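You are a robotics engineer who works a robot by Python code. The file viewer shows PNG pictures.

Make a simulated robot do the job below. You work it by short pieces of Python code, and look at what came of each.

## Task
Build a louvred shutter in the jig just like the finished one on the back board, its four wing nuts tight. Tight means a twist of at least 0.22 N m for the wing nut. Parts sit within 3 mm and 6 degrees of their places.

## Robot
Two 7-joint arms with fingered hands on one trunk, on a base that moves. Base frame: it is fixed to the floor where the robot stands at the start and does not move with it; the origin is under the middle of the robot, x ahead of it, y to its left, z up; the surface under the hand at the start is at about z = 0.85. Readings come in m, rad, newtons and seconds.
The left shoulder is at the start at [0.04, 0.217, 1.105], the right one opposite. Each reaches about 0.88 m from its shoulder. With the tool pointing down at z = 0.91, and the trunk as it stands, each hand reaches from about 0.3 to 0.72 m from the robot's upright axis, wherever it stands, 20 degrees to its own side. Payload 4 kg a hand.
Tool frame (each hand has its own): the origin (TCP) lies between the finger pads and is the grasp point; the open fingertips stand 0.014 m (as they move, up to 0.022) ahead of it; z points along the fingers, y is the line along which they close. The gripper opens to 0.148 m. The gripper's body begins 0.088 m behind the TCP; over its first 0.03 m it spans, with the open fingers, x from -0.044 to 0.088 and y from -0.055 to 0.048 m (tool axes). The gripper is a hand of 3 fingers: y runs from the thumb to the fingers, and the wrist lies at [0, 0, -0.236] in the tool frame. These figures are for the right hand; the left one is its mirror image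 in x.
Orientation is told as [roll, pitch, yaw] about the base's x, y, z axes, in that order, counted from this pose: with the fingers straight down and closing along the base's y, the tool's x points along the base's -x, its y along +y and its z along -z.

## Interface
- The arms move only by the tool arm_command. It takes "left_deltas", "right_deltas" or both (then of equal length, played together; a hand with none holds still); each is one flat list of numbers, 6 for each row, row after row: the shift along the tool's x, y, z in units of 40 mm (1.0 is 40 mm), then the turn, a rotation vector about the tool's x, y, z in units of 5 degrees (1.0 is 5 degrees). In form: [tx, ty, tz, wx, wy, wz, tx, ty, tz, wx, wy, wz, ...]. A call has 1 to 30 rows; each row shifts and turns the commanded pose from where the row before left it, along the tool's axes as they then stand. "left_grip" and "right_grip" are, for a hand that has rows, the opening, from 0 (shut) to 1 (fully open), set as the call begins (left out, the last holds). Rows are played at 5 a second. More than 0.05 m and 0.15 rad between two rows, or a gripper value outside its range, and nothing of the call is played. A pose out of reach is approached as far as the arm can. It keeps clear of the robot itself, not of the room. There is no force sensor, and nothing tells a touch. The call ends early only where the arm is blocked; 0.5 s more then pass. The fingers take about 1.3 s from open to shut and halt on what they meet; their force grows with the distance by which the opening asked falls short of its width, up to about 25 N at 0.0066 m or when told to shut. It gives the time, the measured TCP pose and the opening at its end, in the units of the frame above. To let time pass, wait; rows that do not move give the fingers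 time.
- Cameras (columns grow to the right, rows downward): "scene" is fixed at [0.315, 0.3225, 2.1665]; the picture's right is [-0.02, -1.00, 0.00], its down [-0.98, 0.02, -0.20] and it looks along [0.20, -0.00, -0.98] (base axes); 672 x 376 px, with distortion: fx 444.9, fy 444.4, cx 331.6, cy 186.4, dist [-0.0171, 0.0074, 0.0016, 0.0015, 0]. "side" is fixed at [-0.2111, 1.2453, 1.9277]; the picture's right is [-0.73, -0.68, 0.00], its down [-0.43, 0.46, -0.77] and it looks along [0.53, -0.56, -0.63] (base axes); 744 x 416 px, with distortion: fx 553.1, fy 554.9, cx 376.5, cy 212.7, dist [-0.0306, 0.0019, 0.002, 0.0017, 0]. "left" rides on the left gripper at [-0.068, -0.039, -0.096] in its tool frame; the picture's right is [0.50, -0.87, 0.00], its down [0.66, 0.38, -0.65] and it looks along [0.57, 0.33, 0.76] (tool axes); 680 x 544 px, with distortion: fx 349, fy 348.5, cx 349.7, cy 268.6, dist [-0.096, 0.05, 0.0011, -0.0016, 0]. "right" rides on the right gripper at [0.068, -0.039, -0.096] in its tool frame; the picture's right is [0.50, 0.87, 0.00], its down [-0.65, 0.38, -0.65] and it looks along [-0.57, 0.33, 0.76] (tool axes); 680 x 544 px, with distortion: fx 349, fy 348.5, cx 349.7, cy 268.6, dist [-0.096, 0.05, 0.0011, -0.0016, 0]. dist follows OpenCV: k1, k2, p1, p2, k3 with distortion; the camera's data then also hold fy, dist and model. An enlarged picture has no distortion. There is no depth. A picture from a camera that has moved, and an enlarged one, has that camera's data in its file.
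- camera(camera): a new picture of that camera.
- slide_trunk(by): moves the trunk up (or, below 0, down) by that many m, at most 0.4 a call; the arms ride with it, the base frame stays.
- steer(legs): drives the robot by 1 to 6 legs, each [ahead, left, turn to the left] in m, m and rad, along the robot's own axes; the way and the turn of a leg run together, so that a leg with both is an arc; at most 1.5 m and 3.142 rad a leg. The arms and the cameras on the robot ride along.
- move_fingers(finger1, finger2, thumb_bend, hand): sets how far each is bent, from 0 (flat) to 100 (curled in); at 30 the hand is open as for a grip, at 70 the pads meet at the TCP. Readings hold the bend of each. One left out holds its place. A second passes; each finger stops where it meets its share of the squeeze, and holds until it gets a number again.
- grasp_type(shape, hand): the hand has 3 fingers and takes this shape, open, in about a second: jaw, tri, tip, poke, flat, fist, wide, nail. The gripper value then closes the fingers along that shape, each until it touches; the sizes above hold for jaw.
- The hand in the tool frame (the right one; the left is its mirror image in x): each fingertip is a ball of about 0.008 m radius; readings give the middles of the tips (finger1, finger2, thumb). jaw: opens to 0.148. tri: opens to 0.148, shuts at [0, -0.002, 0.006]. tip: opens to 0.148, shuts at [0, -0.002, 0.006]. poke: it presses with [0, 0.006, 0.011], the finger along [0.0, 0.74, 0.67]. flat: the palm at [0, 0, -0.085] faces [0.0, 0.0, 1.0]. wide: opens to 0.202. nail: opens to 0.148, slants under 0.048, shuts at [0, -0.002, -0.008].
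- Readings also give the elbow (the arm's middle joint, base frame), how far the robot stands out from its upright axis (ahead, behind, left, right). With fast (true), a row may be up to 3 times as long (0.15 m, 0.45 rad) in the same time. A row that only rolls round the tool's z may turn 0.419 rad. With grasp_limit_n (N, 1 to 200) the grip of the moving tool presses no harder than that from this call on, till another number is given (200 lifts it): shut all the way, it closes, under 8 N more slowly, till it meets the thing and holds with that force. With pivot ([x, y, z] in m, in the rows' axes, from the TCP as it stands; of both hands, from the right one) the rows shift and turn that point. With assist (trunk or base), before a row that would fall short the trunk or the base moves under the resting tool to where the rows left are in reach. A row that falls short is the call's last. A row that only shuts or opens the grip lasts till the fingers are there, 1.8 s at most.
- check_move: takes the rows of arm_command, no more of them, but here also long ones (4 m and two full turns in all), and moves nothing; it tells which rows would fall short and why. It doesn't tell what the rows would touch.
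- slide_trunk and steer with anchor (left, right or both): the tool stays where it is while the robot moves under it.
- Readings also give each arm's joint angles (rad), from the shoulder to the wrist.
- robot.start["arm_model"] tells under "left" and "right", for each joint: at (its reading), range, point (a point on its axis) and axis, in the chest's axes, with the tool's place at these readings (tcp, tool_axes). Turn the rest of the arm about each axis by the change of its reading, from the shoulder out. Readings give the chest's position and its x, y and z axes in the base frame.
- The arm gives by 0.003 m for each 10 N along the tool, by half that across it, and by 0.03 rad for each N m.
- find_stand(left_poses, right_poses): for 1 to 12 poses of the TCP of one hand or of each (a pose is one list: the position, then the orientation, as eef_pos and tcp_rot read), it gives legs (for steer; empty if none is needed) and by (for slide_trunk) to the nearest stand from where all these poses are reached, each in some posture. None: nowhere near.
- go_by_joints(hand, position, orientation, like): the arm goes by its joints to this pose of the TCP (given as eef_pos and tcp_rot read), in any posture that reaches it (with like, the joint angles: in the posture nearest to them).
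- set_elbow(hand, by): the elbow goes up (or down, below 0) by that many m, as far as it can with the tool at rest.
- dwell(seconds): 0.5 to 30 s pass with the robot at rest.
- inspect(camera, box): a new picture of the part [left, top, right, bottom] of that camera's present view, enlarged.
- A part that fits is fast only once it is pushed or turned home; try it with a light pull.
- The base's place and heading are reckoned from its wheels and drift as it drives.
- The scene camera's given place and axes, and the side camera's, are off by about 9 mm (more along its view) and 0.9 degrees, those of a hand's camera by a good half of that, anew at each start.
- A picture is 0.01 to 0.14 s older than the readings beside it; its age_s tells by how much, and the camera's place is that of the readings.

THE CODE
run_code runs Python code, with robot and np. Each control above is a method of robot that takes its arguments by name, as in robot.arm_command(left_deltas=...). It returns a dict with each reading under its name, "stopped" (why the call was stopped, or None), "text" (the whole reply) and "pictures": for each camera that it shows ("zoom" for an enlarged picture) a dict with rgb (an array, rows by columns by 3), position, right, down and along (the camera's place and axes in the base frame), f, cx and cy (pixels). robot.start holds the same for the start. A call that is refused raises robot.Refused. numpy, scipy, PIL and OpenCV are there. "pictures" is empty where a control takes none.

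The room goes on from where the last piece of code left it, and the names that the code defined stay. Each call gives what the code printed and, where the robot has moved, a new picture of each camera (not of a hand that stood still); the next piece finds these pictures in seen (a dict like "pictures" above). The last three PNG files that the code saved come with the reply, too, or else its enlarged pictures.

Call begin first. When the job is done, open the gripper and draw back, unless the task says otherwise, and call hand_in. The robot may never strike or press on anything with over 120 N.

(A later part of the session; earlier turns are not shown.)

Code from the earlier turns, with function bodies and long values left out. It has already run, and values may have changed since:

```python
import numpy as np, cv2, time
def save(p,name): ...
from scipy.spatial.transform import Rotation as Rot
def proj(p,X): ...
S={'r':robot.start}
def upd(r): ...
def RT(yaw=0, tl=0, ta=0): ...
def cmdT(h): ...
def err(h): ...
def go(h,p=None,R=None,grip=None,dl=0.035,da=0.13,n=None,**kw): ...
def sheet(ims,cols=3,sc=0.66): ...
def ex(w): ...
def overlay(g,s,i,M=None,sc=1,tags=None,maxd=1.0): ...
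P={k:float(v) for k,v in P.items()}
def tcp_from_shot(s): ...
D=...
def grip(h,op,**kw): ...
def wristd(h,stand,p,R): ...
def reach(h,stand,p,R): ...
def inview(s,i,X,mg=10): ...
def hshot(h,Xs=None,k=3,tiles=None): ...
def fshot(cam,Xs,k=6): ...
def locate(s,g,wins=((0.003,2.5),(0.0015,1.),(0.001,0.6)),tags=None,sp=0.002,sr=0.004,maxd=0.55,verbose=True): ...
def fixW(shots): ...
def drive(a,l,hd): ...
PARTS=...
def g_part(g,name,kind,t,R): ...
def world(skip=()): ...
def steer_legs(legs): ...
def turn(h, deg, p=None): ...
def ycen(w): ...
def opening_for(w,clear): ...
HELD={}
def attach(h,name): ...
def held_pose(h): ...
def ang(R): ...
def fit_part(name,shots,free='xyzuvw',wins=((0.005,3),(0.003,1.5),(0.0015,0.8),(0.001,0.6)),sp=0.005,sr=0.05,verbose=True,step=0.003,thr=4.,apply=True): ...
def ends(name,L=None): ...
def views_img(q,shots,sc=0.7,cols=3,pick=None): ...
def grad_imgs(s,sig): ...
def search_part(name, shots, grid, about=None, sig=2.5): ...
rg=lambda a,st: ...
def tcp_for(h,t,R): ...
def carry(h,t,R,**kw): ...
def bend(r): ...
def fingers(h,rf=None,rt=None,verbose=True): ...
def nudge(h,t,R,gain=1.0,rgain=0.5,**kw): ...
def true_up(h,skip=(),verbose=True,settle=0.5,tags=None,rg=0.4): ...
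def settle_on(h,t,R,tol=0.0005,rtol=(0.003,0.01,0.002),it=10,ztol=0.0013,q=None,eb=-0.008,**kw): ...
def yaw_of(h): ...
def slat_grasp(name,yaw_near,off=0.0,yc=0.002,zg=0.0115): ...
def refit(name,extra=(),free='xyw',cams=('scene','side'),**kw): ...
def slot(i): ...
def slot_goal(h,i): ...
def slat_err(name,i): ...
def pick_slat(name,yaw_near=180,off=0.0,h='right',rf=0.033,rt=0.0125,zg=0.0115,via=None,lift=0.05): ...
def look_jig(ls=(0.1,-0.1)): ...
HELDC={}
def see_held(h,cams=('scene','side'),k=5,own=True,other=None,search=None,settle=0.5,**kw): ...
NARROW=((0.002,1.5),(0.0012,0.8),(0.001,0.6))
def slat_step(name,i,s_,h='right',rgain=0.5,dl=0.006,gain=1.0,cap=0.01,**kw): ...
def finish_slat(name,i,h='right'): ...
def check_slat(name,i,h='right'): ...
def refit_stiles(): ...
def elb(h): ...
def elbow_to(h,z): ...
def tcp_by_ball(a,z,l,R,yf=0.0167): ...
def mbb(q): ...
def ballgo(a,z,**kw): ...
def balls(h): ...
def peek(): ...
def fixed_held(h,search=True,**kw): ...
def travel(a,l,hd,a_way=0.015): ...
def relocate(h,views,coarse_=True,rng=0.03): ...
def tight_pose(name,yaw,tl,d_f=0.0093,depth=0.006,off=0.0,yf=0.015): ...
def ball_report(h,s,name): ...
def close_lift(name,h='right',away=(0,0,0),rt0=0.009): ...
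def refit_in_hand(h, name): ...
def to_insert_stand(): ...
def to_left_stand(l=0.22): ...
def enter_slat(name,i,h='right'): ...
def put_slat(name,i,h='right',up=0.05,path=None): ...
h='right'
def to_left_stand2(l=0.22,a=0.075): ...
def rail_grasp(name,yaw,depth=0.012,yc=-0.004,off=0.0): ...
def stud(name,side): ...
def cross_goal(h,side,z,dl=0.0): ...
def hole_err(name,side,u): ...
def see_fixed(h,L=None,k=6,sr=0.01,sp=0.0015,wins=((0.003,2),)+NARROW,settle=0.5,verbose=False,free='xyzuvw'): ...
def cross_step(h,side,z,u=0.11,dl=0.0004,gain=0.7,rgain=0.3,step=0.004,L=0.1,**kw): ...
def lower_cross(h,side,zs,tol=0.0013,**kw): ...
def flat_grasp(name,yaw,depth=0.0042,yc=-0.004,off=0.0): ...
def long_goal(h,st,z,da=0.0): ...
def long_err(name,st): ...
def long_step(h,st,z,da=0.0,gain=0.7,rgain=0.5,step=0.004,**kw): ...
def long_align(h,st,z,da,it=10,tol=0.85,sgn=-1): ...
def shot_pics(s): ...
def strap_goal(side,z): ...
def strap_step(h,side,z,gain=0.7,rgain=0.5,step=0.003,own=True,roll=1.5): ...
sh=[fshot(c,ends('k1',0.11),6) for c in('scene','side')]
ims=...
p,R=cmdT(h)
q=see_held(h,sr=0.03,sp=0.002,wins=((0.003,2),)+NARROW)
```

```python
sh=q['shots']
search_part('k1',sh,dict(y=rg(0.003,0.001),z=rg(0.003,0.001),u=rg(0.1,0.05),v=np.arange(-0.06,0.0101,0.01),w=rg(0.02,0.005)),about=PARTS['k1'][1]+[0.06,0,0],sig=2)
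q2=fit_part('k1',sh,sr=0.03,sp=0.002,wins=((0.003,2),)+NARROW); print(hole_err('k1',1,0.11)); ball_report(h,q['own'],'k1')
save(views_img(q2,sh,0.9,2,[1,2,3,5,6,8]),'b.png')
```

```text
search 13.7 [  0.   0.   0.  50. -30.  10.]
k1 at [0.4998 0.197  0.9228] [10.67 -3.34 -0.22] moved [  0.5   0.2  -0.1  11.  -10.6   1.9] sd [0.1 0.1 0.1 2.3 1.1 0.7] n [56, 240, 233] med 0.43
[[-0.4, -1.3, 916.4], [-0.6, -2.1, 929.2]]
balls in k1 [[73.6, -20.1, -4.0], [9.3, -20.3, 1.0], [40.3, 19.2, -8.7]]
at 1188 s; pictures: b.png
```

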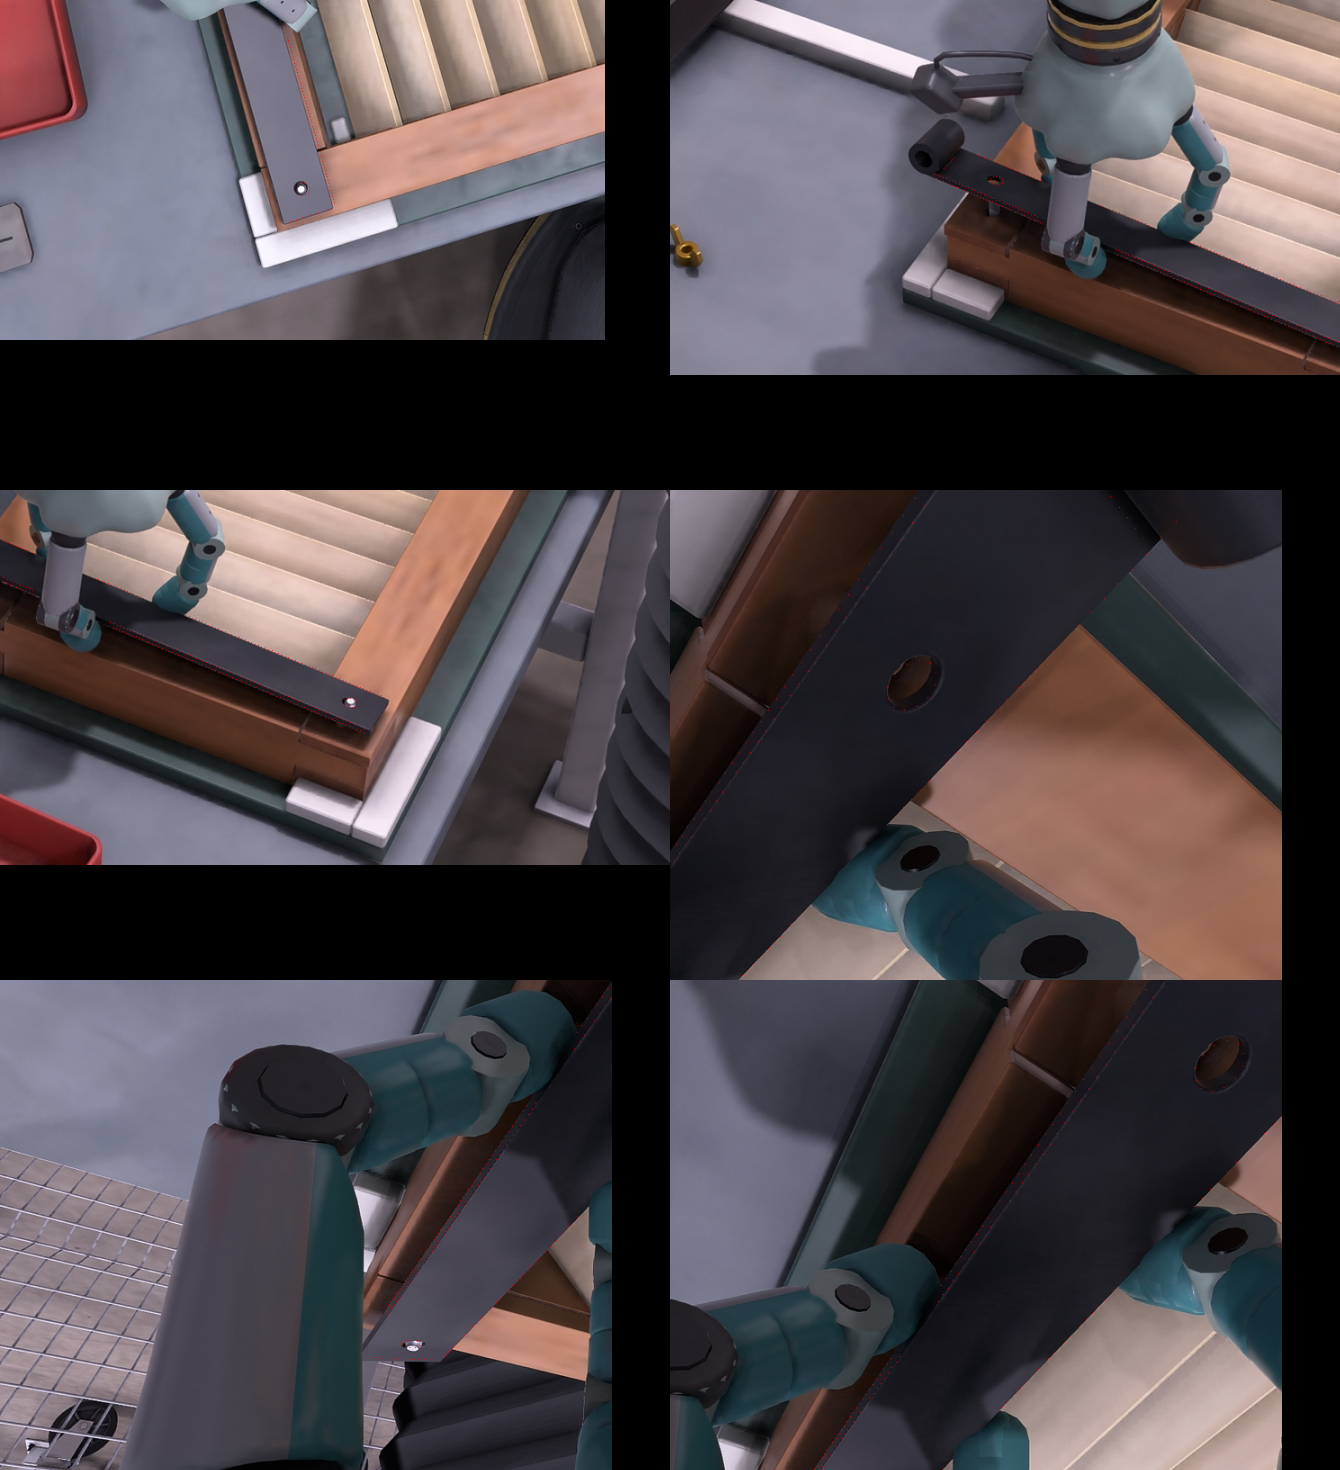

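```python
def fit_strap(h,name,side,search=True,save_=True):
    upd(robot.dwell(seconds=0.5)); s=hshot(h); locate(s,world((name,)),wins=NARROW,sp=0.0008,sr=0.0012,verbose=False)
    sh=[fshot(c,ends(name,0.11),5) for c in('scene','side')]+[s]
    if search: search_part(name,sh,dict(y=rg(0.002,0.001),z=rg(0.003,0.001),u=rg(0.05,0.05),v=rg(0.02,0.01),w=rg(0.01,0.005)),about=PARTS[name][1]+[0.06,0,0],sig=2)
    q=fit_part(name,sh,sr=0.03,sp=0.002,wins=((0.003,2),)+NARROW,verbose=False); q['shots']=sh; q['own']=s
    print('holes',hole_err(name,side,0.11),'ang',np.round(ang(PARTS[name][2]),2).tolist(),'med %.2f'%q['_med']); ball_report(h,s,name)
    if save_: save(views_img(q,sh,0.9,2,[1,2,3,5]),'b.png')
    return q
def hand_move(h,d,dl=0.001,name='k1',frac=0.75):
    p,R=cmdT(h); go(h,p+d,dl=dl); k,t,Rp=PARTS[name]; PARTS[name]=(k,t+np.array(d)*frac,Rp)
hand_move(h,[0.0005,0.0013,-0.002]); q=fit_strap(h,'k1',1)
```

```text
search 14.2 [ 0.  0. -1.  0. 20.  5.]
holes [[0.5, -1.5, 916.2], [0.5, -0.9, 925.9]] ang [10.92, -2.53, 0.17] med 0.54
balls in k1 [[73.0, -20.1, -3.0], [8.7, -20.0, 1.0], [39.9, 19.3, -8.4]]
at 1189 s; pictures: scene, side, b.png
```

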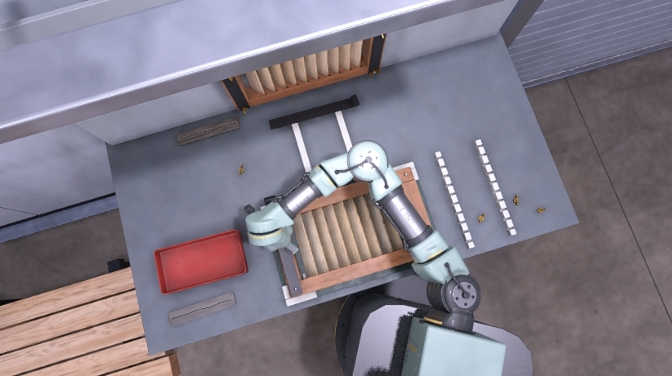

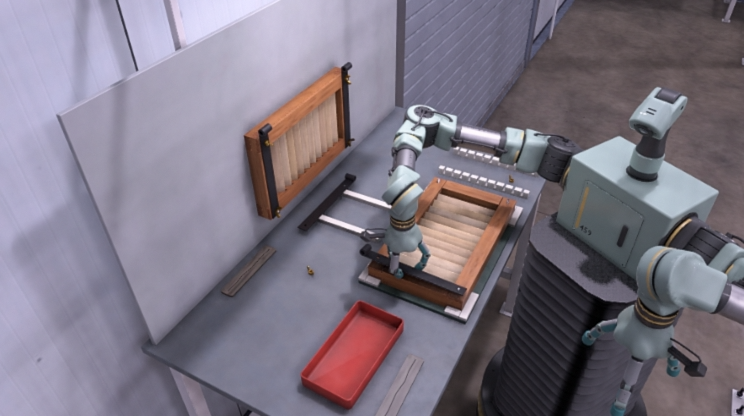

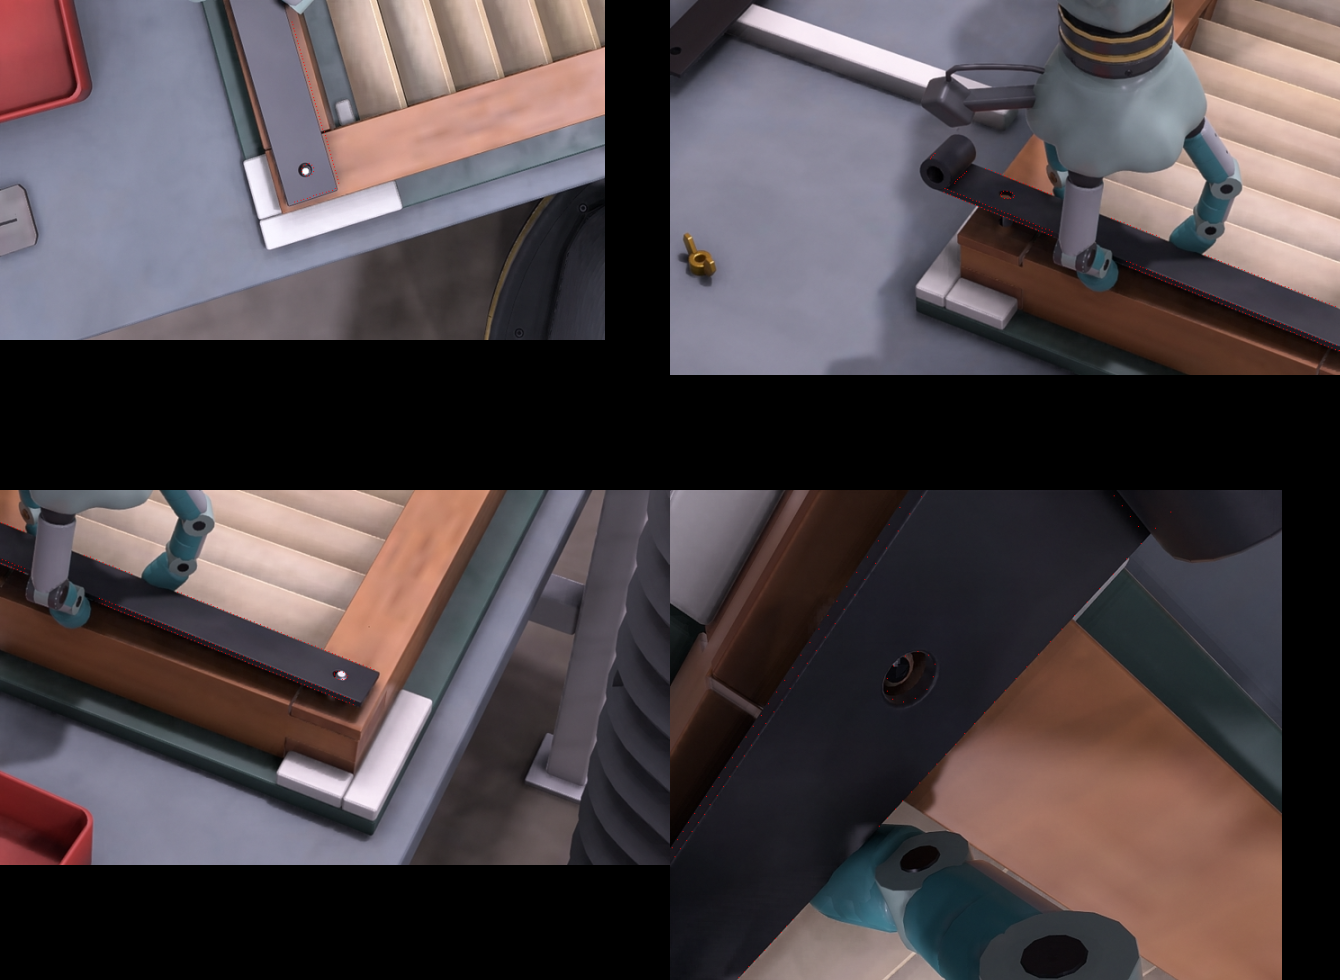

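```python
def zoom_at(cam,X,k,s=None):
    # enlarged picture round a table point
    if cam in('scene','side'): return fshot(cam,[X],k)
    return hshot(cam,[X],k)
def draw_circle(im,p,C,R,r,col):
    th=np.linspace(0,2*np.pi,40); X=C+np.outer(np.cos(th),R[:,0])*r+np.outer(np.sin(th),R[:,1])*r
    for u in proj(p,X): cv2.circle(im,(int(round(u[0])),int(round(u[1]))),1,col,-1)
def hole_view(h,name,st,side,s0,k=6):
    kk,t,R=PARTS[name]; S_=stud(st,side)+[0,0,P['St']]; C=min([t+R[:,0]*0.11,t-R[:,0]*0.11],key=lambda x:np.linalg.norm(x-S_))
    z=hshot(h,[C],k); z.pos=s0.pos; z.Rc=s0.Rc; p=z.pic(0); im=(np.clip((p['rgb']/255.)**0.6,0,1)*255).astype(np.uint8).copy()
    draw_circle(im,p,C,R,0.0037,(255,0,0)); draw_circle(im,p,C-R[:,2]*0.003,R,0.0037,(255,160,0)); draw_circle(im,p,S_,np.eye(3),0.0025,(0,255,0)); return im
hand_move(h,[-0.0002,0.0004,-0.0012]); q=fit_strap(h,'k1',1,save_=False)
save(hole_view(h,'k1','B',1,q['own']),'a.png')
```

```text
search 14.2 [ 0.  1.  1.  0. 10.  5.]
holes [[0.6, -0.9, 916.9], [0.7, 0.5, 925.1]] ang [12.3, -2.12, 0.34] med 0.24
balls in k1 [[72.8, -21.0, -3.2], [8.4, -20.8, 0.3], [39.7, 18.3, -9.8]]
at 1190 s; pictures: scene, side, a.png
```

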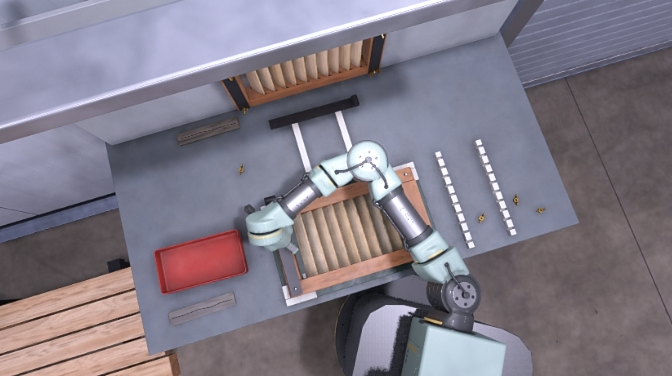

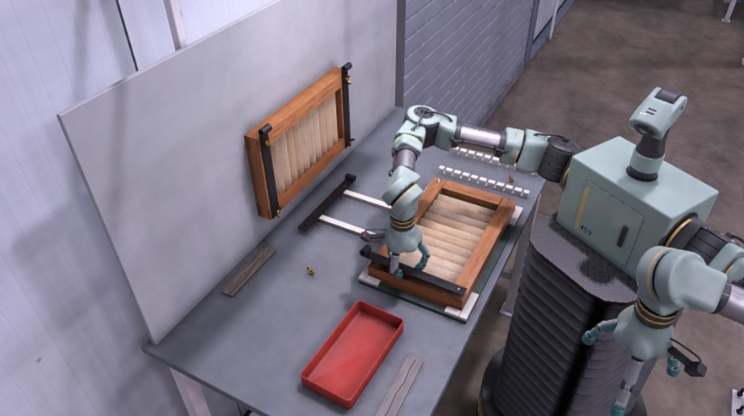

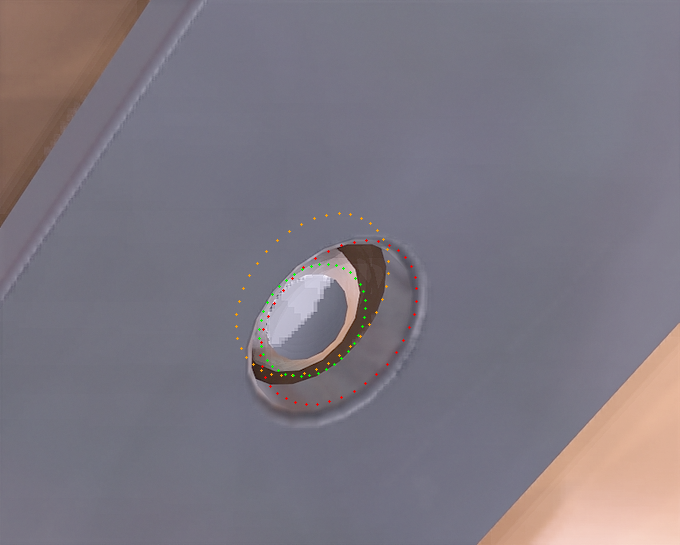

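```python
hand_move(h,[0,-0.0002,-0.0016]); q=fit_strap(h,'k1',1,save_=False); im1=hole_view(h,'k1','B',1,q['own'])
hand_move(h,[0,0,-0.0016]); q=fit_strap(h,'k1',1); im2=hole_view(h,'k1','B',1,q['own'])
save(sheet([im1,im2],2,1),'a.png')
```

```text
search 14.3 [0. 0. 1. 0. 0. 0.]
holes [[0.6, -0.7, 916.5], [0.7, 0.1, 924.3]] ang [13.09, -2.04, 0.21] med 0.23
balls in k1 [[73.2, -20.3, -2.7], [8.0, -21.8, 0.7], [40.8, 17.8, -9.1]]
search 14.4 [0. 0. 0. 0. 0. 0.]
holes [[0.3, -0.7, 913.8], [0.3, 0.6, 924.9]] ang [13.9, -2.9, 0.34] med 0.23
balls in k1 [[73.5, -22.0, -2.1], [7.6, -20.6, 1.4], [40.4, 17.7, -9.3]]
at 1192 s; pictures: scene, side, b.png, a.png
```

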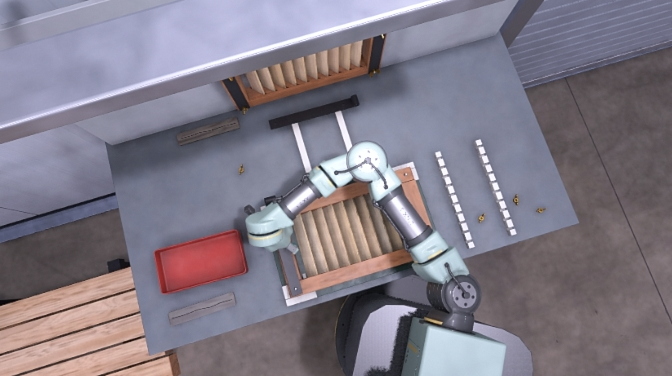

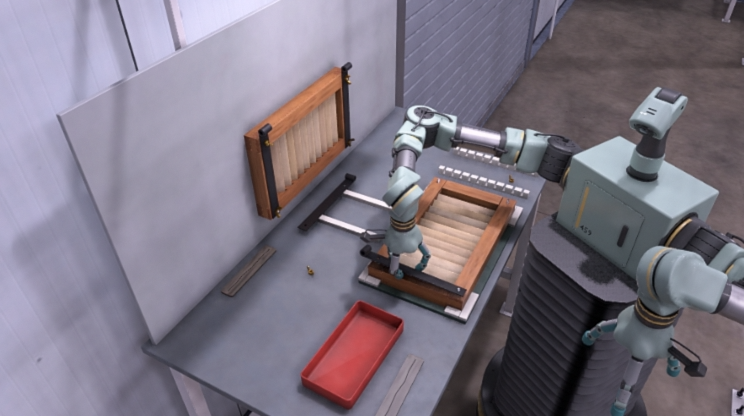

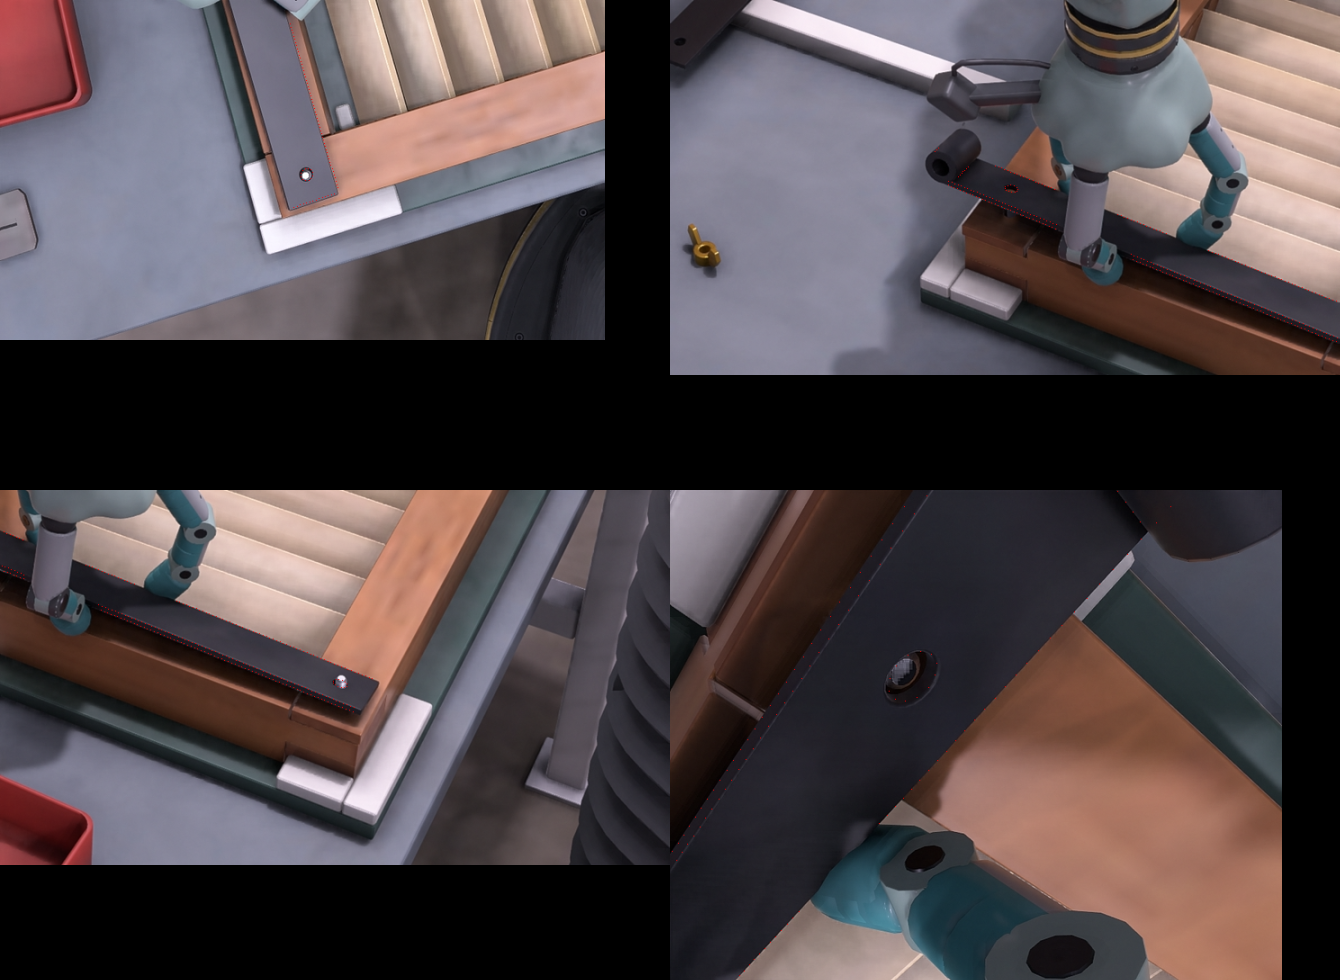

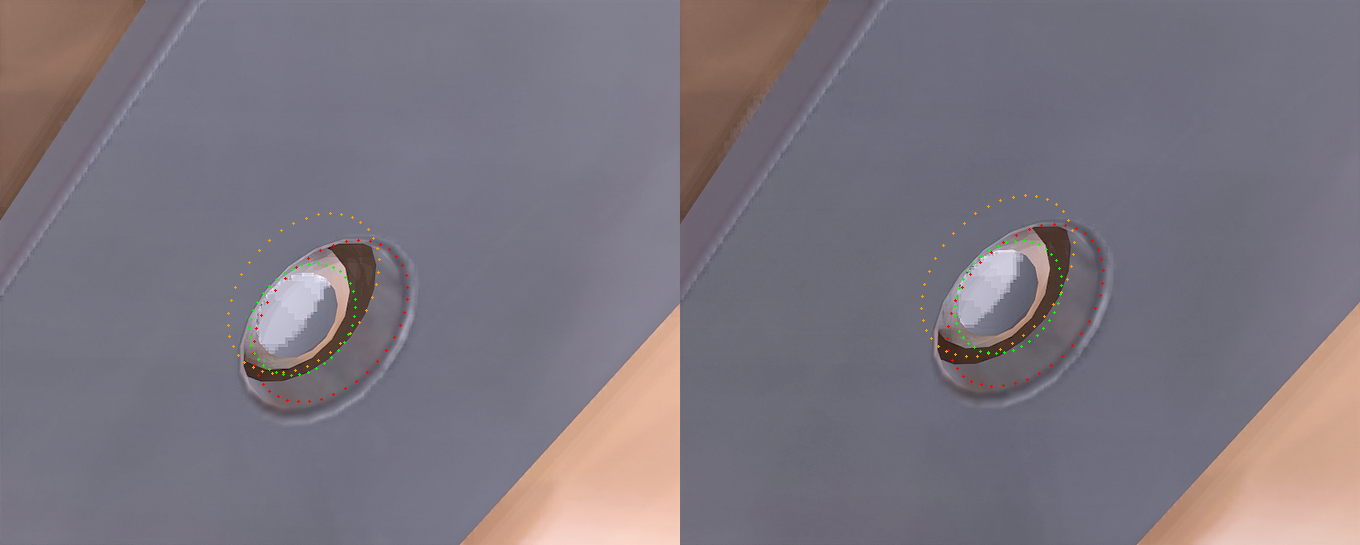

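```python
pt,Rt=tcp_from_shot(q['own']); pc,Rc=cmdT(h); print('true',np.round(pt,4),'cmd',np.round(pc,4),np.round((pt-pc)*1000,1),np.round(np.degrees(Rot.from_matrix(Rt@Rc.T).as_rotvec()),2),'readings',np.round(err(h)[0]*1000,1))
print(np.round(pt+np.array(S['r']['right_fingertips'])@Rt.T,4))
a=fshot('side',[pt],9); save(a.pics[0],'a.png')
```

```text
true [0.5409 0.1988 0.9211] cmd [0.5401 0.1966 0.9187] [0.8 2.2 2.4] [-0.21 -0.28 -0.07] readings [-0.3  3.2  1.7]
[[0.5745 0.1783 0.9157]
 [0.5085 0.1784 0.9162]
 [0.541  0.2183 0.9166]]
at 1192 s; pictures: a.png
```

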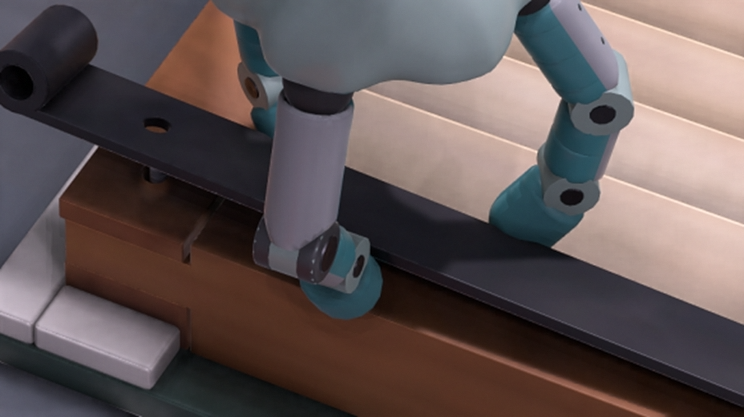

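```python
p,R=cmdT(h); go(h,p+[0.0003,0.0006,0.0025],dl=0.001)
q=fit_strap(h,'k1',1); pt,Rt=tcp_from_shot(q['own']); pc,Rc=cmdT(h); print(np.round(pt,4),np.round((pt-pc)*1000,1),S['r']['right_fingertips'])
save(hole_view(h,'k1','B',1,q['own']),'a.png')
```

```text
search 14.6 [ 0.  0.  0.  0. 10.  0.]
holes [[0.4, -1.1, 913.9], [0.4, 0.7, 924.5]] ang [15.61, -2.75, 0.47] med 0.25
balls in k1 [[73.6, -22.0, -1.1], [7.7, -20.9, 2.4], [40.6, 17.6, -9.4]]
[0.5412 0.1988 0.9213] [0.8 1.5 0.1] [[0.0332, 0.021, 0.0059], [-0.0328, 0.02, 0.0061], [0.0006, -0.0197, 0.0037]]
at 1193 s; pictures: scene, side, b.png, a.png
```

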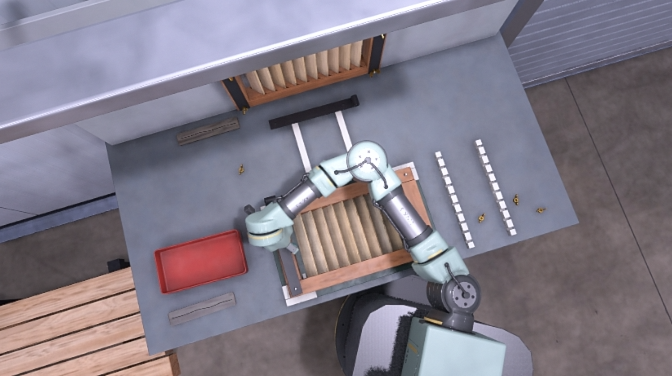

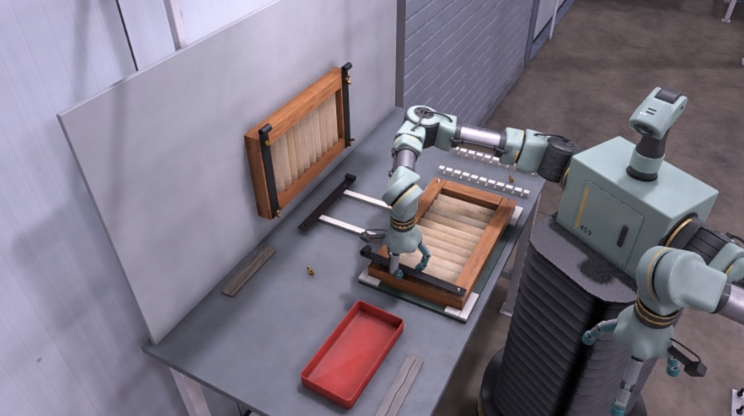

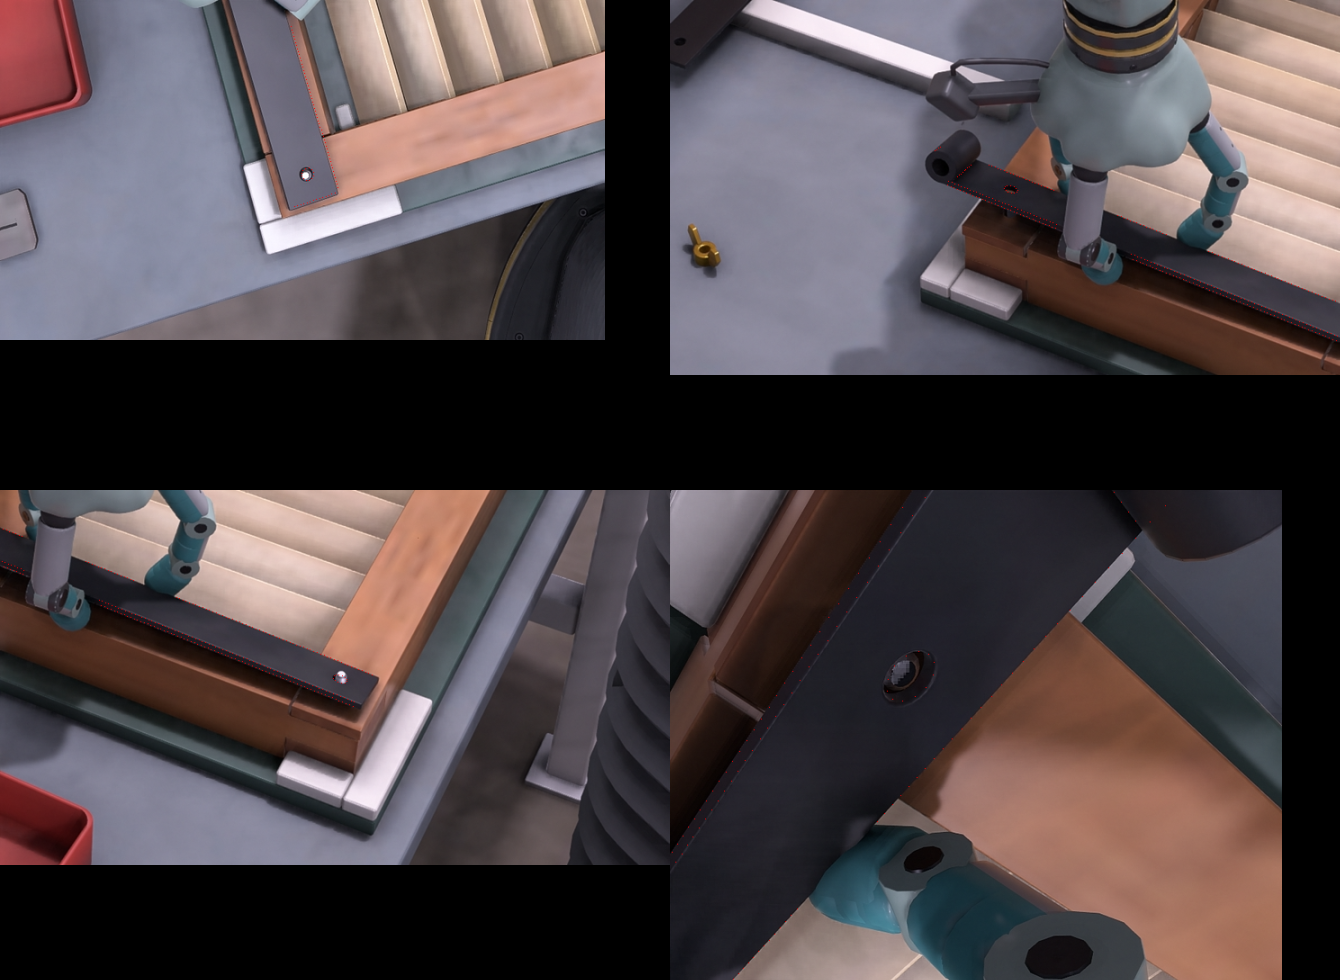

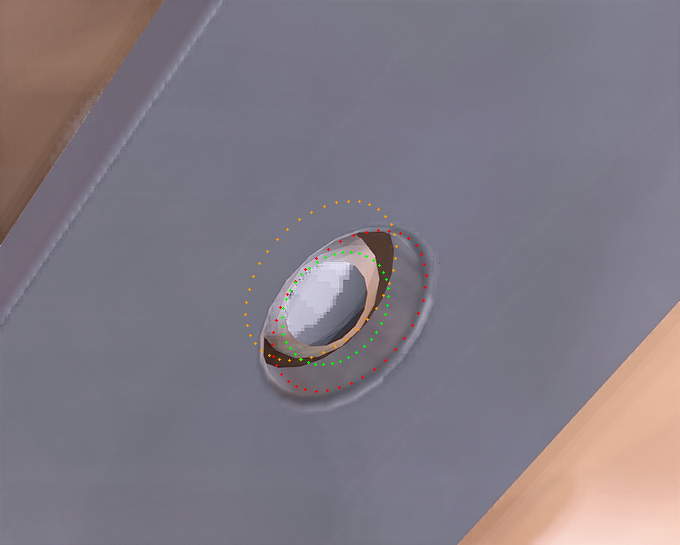

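```python
p,R=cmdT(h); go(h,p+[0,-0.0009,0.0002],dl=0.001)
q=fit_strap(h,'k1',1); pt,Rt=tcp_from_shot(q['own']); pc,Rc=cmdT(h); print(np.round(pt,4),np.round((pt-pc)*1000,1),S['r']['right_fingertips'])
save(hole_view(h,'k1','B',1,q['own']),'a.png')
```

```text
search 14.6 [ 0. -1. -2. 50. 20.  0.]
holes [[0.5, -1.2, 915.6], [0.6, -0.3, 922.9]] ang [21.23, -1.89, 0.22] med 0.54
balls in k1 [[73.4, -20.8, 2.4], [9.3, -20.6, 4.4], [39.8, 17.1, -11.1]]
[0.541  0.1985 0.9221] [0.6 2.2 0.7] [[0.0332, 0.021, 0.0059], [-0.0309, 0.0204, 0.0071], [0.0003, -0.0198, 0.0049]]
at 1195 s; pictures: scene, side, b.png, a.png
```

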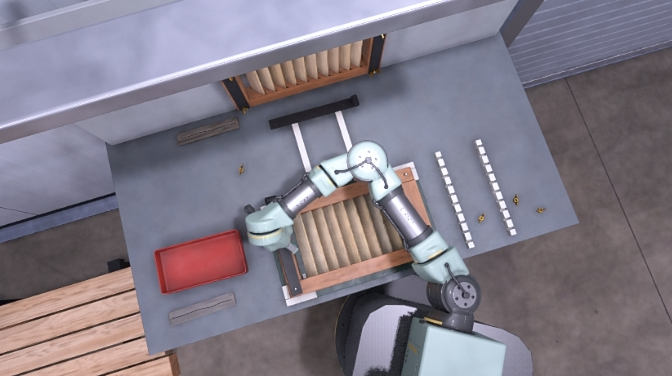

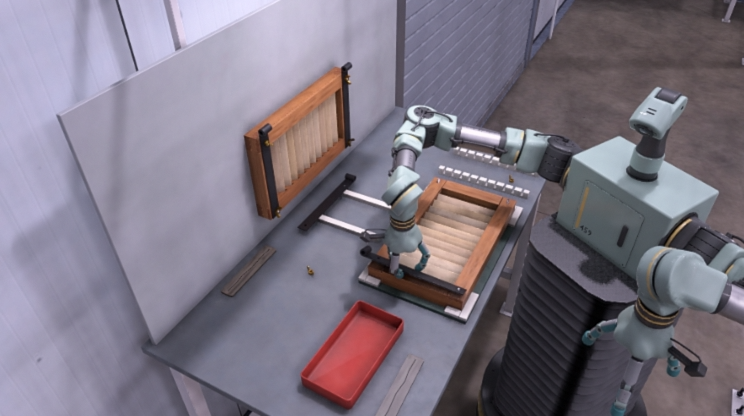

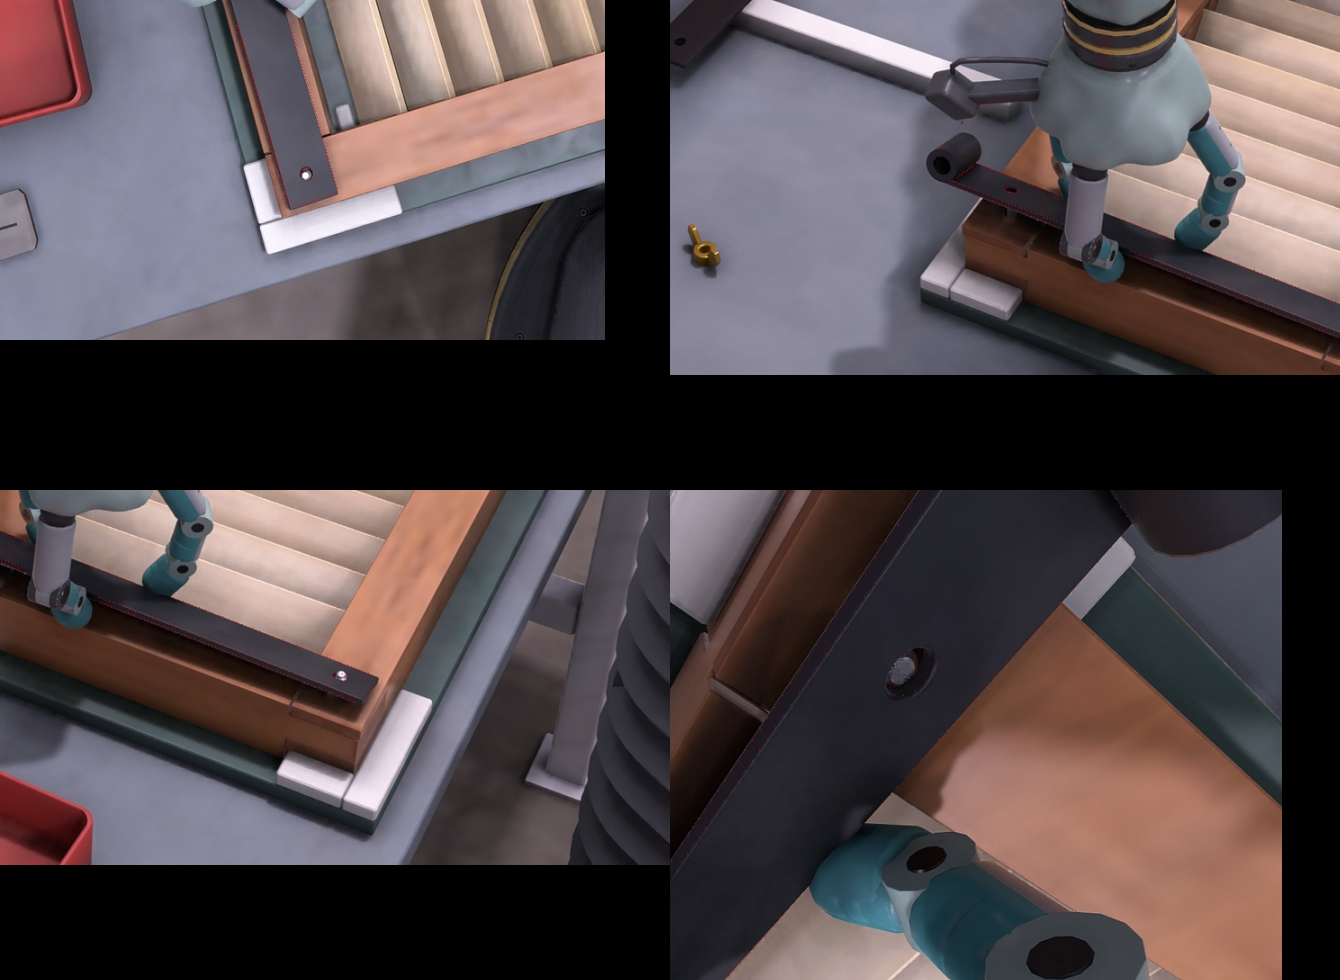

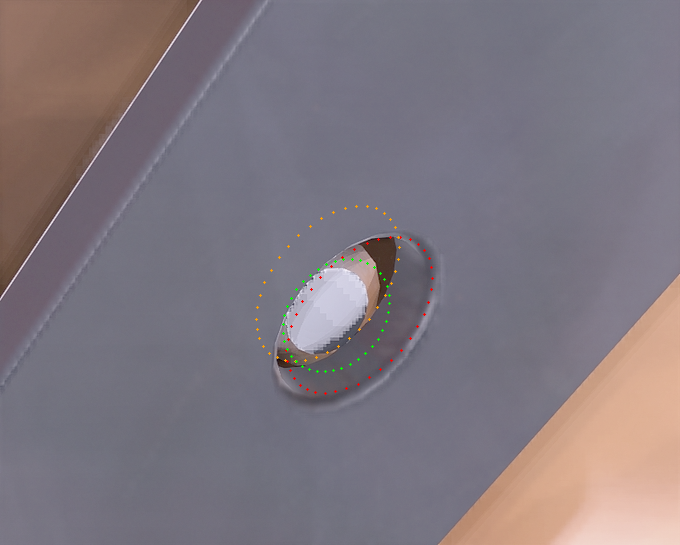

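```python
fingers(h,None,0.0225); upd(robot.dwell(seconds=0.5)); ims=[robot.camera(camera='right')['pictures']['right']['rgb']]
fingers(h,None,0.025); upd(robot.dwell(seconds=0.5)); ims.append(robot.camera(camera='right')['pictures']['right']['rgb'])
save(sheet(ims,2,1),'a.png')
a=fshot('side',[[0.5,0.2,0.91]],6); save(a.pics[0],'b.png')
```

```text
tips [[33.0, 22.8, 6.0], [-32.5, 22.1, 6.6], [-0.2, -20.9, 6.9]] [52.0, 53.0, 63.0]
tips [[33.0, 22.8, 6.0], [-33.0, 18.4, 6.9], [0.1, -27.8, 6.0]] [52.0, 54.0, 59.0]
at 1199 s; pictures: scene, right, side, a.png, b.png
```

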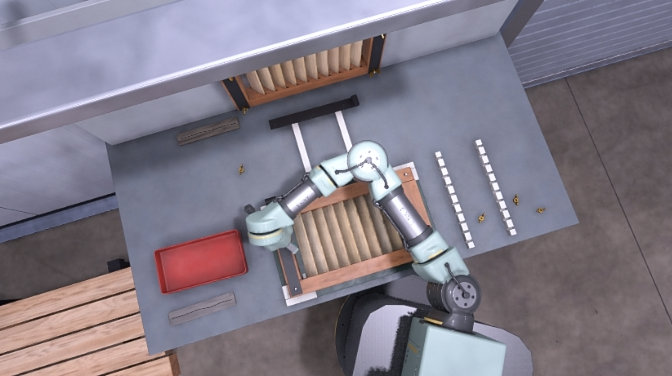

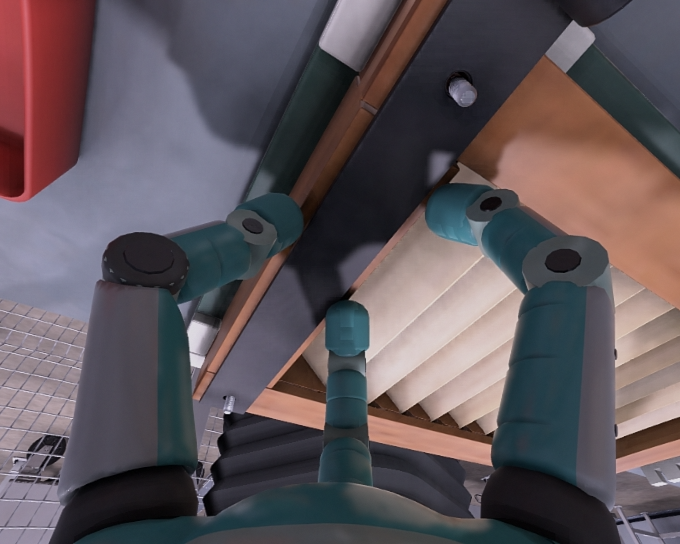

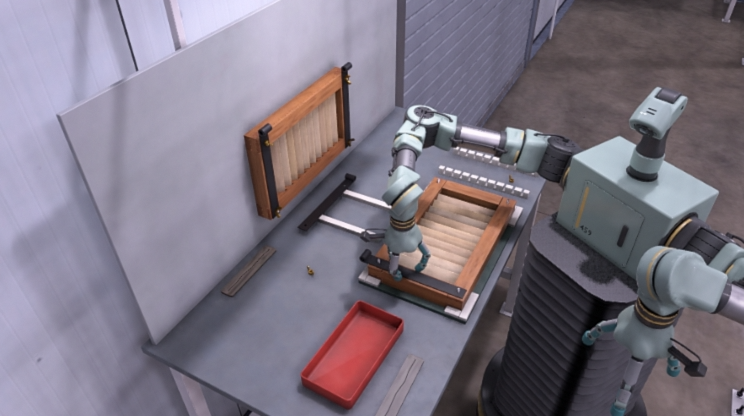

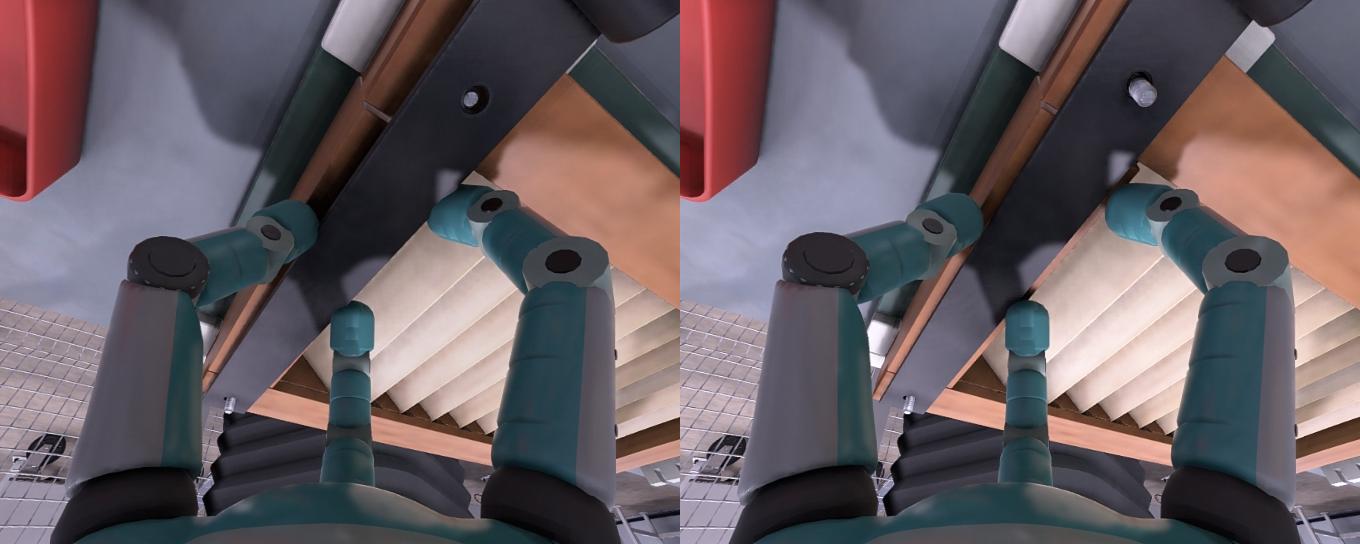

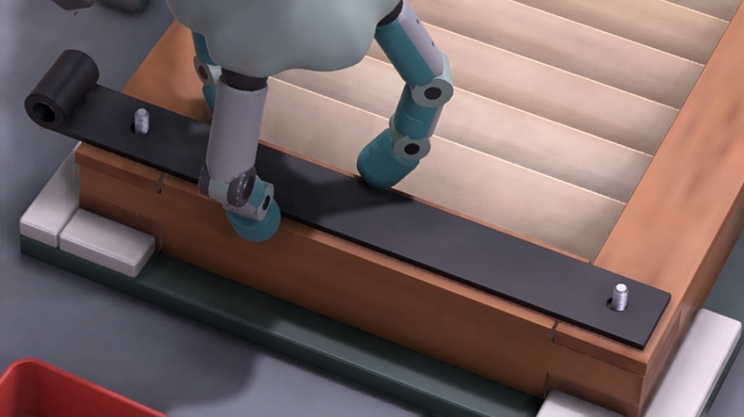

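```python
del HELD[h]; HELDC[h]=None
p,R=cmdT(h); go(h,p+[0,0,0.012],dl=0.004); go(h,p+[0.05,-0.08,0.12]); grip(h,0.06)
t,R=strap_goal(1,0.9086); PARTS['k1']=('strap',t,R)
sh=[fshot(c,ends('k1',0.11),6) for c in('scene','side')]
go(h,[0.72,0.0,1.02],RT(200)); sh=[fshot(c,ends('k1',0.11),6) for c in('scene','side')]
q=fit_part('k1',sh,sr=0.01,sp=0.0015,wins=NARROW); print(hole_err('k1',1,0.11))
save(views_img(q,sh,1,2),'b.png')
fingers(h,0.04,0.03); r=upd(robot.move_fingers(hand=h,thumb_bend=88)); print(r['right_fingertips'],r['right_bend'])
for st in [(0.066,-0.30,60),(0.066,-0.32,60),(0.066,-0.32,52),(0.066,-0.34,55)]:
    print(st,[(round(wristd(h,st,np.array(p),R),3),None if reach(h,st,np.array(p),R) is None else np.round(reach(h,st,np.array(p),R),2).tolist()) for p,R in [([0.72,-0.02,0.87],RT(90)),([0.72,-0.02,0.97],RT(90)),([0.54,-0.198,0.97],RT(180)),([0.54,-0.198,0.92],RT(180))]])
```

```text
k1 at [0.5013 0.1996 0.9095] [-0.01  0.07 -0.04] moved [ 1.   0.9  0.9 -0.1  1.2 -0.7] sd [0.1 0.  0.1 2.8 0.8 0.6] n [121, 303] med 0.19
[[0.9, 1.0, 909.6], [1.1, 0.8, 909.4]]
tips [[35.2, 20.6, 6.2], [-35.3, 20.1, 6.2], [-0.1, -32.4, 6.4]] [52.0, 52.0, 57.0]
[[0.0352, 0.0206, 0.0062], [-0.0353, 0.0201, 0.0062], [-0.0005, 0.0076, -0.0079]] [52.0, 52.0, 82.0]
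(0.066, -0.3, 60) [(np.float64(0.569), [1.57, 0.88, -1.57, 1.18, -2.19, 1.91, 0.73]), (np.float64(0.578), [1.8, 0.85, -1.66, 1.12, -2.2, 2.12, 0.59]), (np.float64(0.335), [1.99, 1.33, -1.67, 2.27, -2.05, 2.17, -0.32]), (np.float64(0.323), [1.83, 1.36, -1.68, 2.32, -2.1, 2.02, -0.24])]
(0.066, -0.32, 60) [(np.float64(0.582), [1.57, 0.82, -1.57, 1.1, -2.18, 1.91, 0.71]), (np.float64(0.591), [1.79, 0.78, -1.67, 1.03, -2.19, 2.11, 0.57]), (np.float64(0.345), [1.97, 1.28, -1.67, 2.23, -2.04, 2.14, -0.29]), (np.float64(0.334), [1.82, 1.3, -1.68, 2.27, -2.09, 2.0, -0.21])]
(0.066, -0.32, 52) [(np.float64(0.61), [1.57, 0.56, -1.58, 0.87, -2.18, 1.9, 0.6]), (np.float64(0.618), [1.77, 0.52, -1.67, 0.78, -2.16, 2.09, 0.46]), (np.float64(0.371), [1.91, 1.08, -1.65, 2.13, -2.01, 2.06, -0.29]), (np.float64(0.361), [1.78, 1.09, -1.66, 2.17, -2.07, 1.95, -0.22])]
(0.066, -0.34, 55) [(np.float64(0.612), [1.57, 0.58, -1.58, 0.84, -2.18, 1.9, 0.61]), (np.float64(0.621), [1.77, 0.54, -1.67, 0.76, -2.17, 2.09, 0.46]), (np.float64(0.374), [1.91, 1.1, -1.66, 2.12, -2.02, 2.07, -0.27]), (np.float64(0.363), [1.78, 1.11, -1.67, 2.16, -2.07, 1.95, -0.2])]
at 1207 s; pictures: scene, right, side, b.png
```

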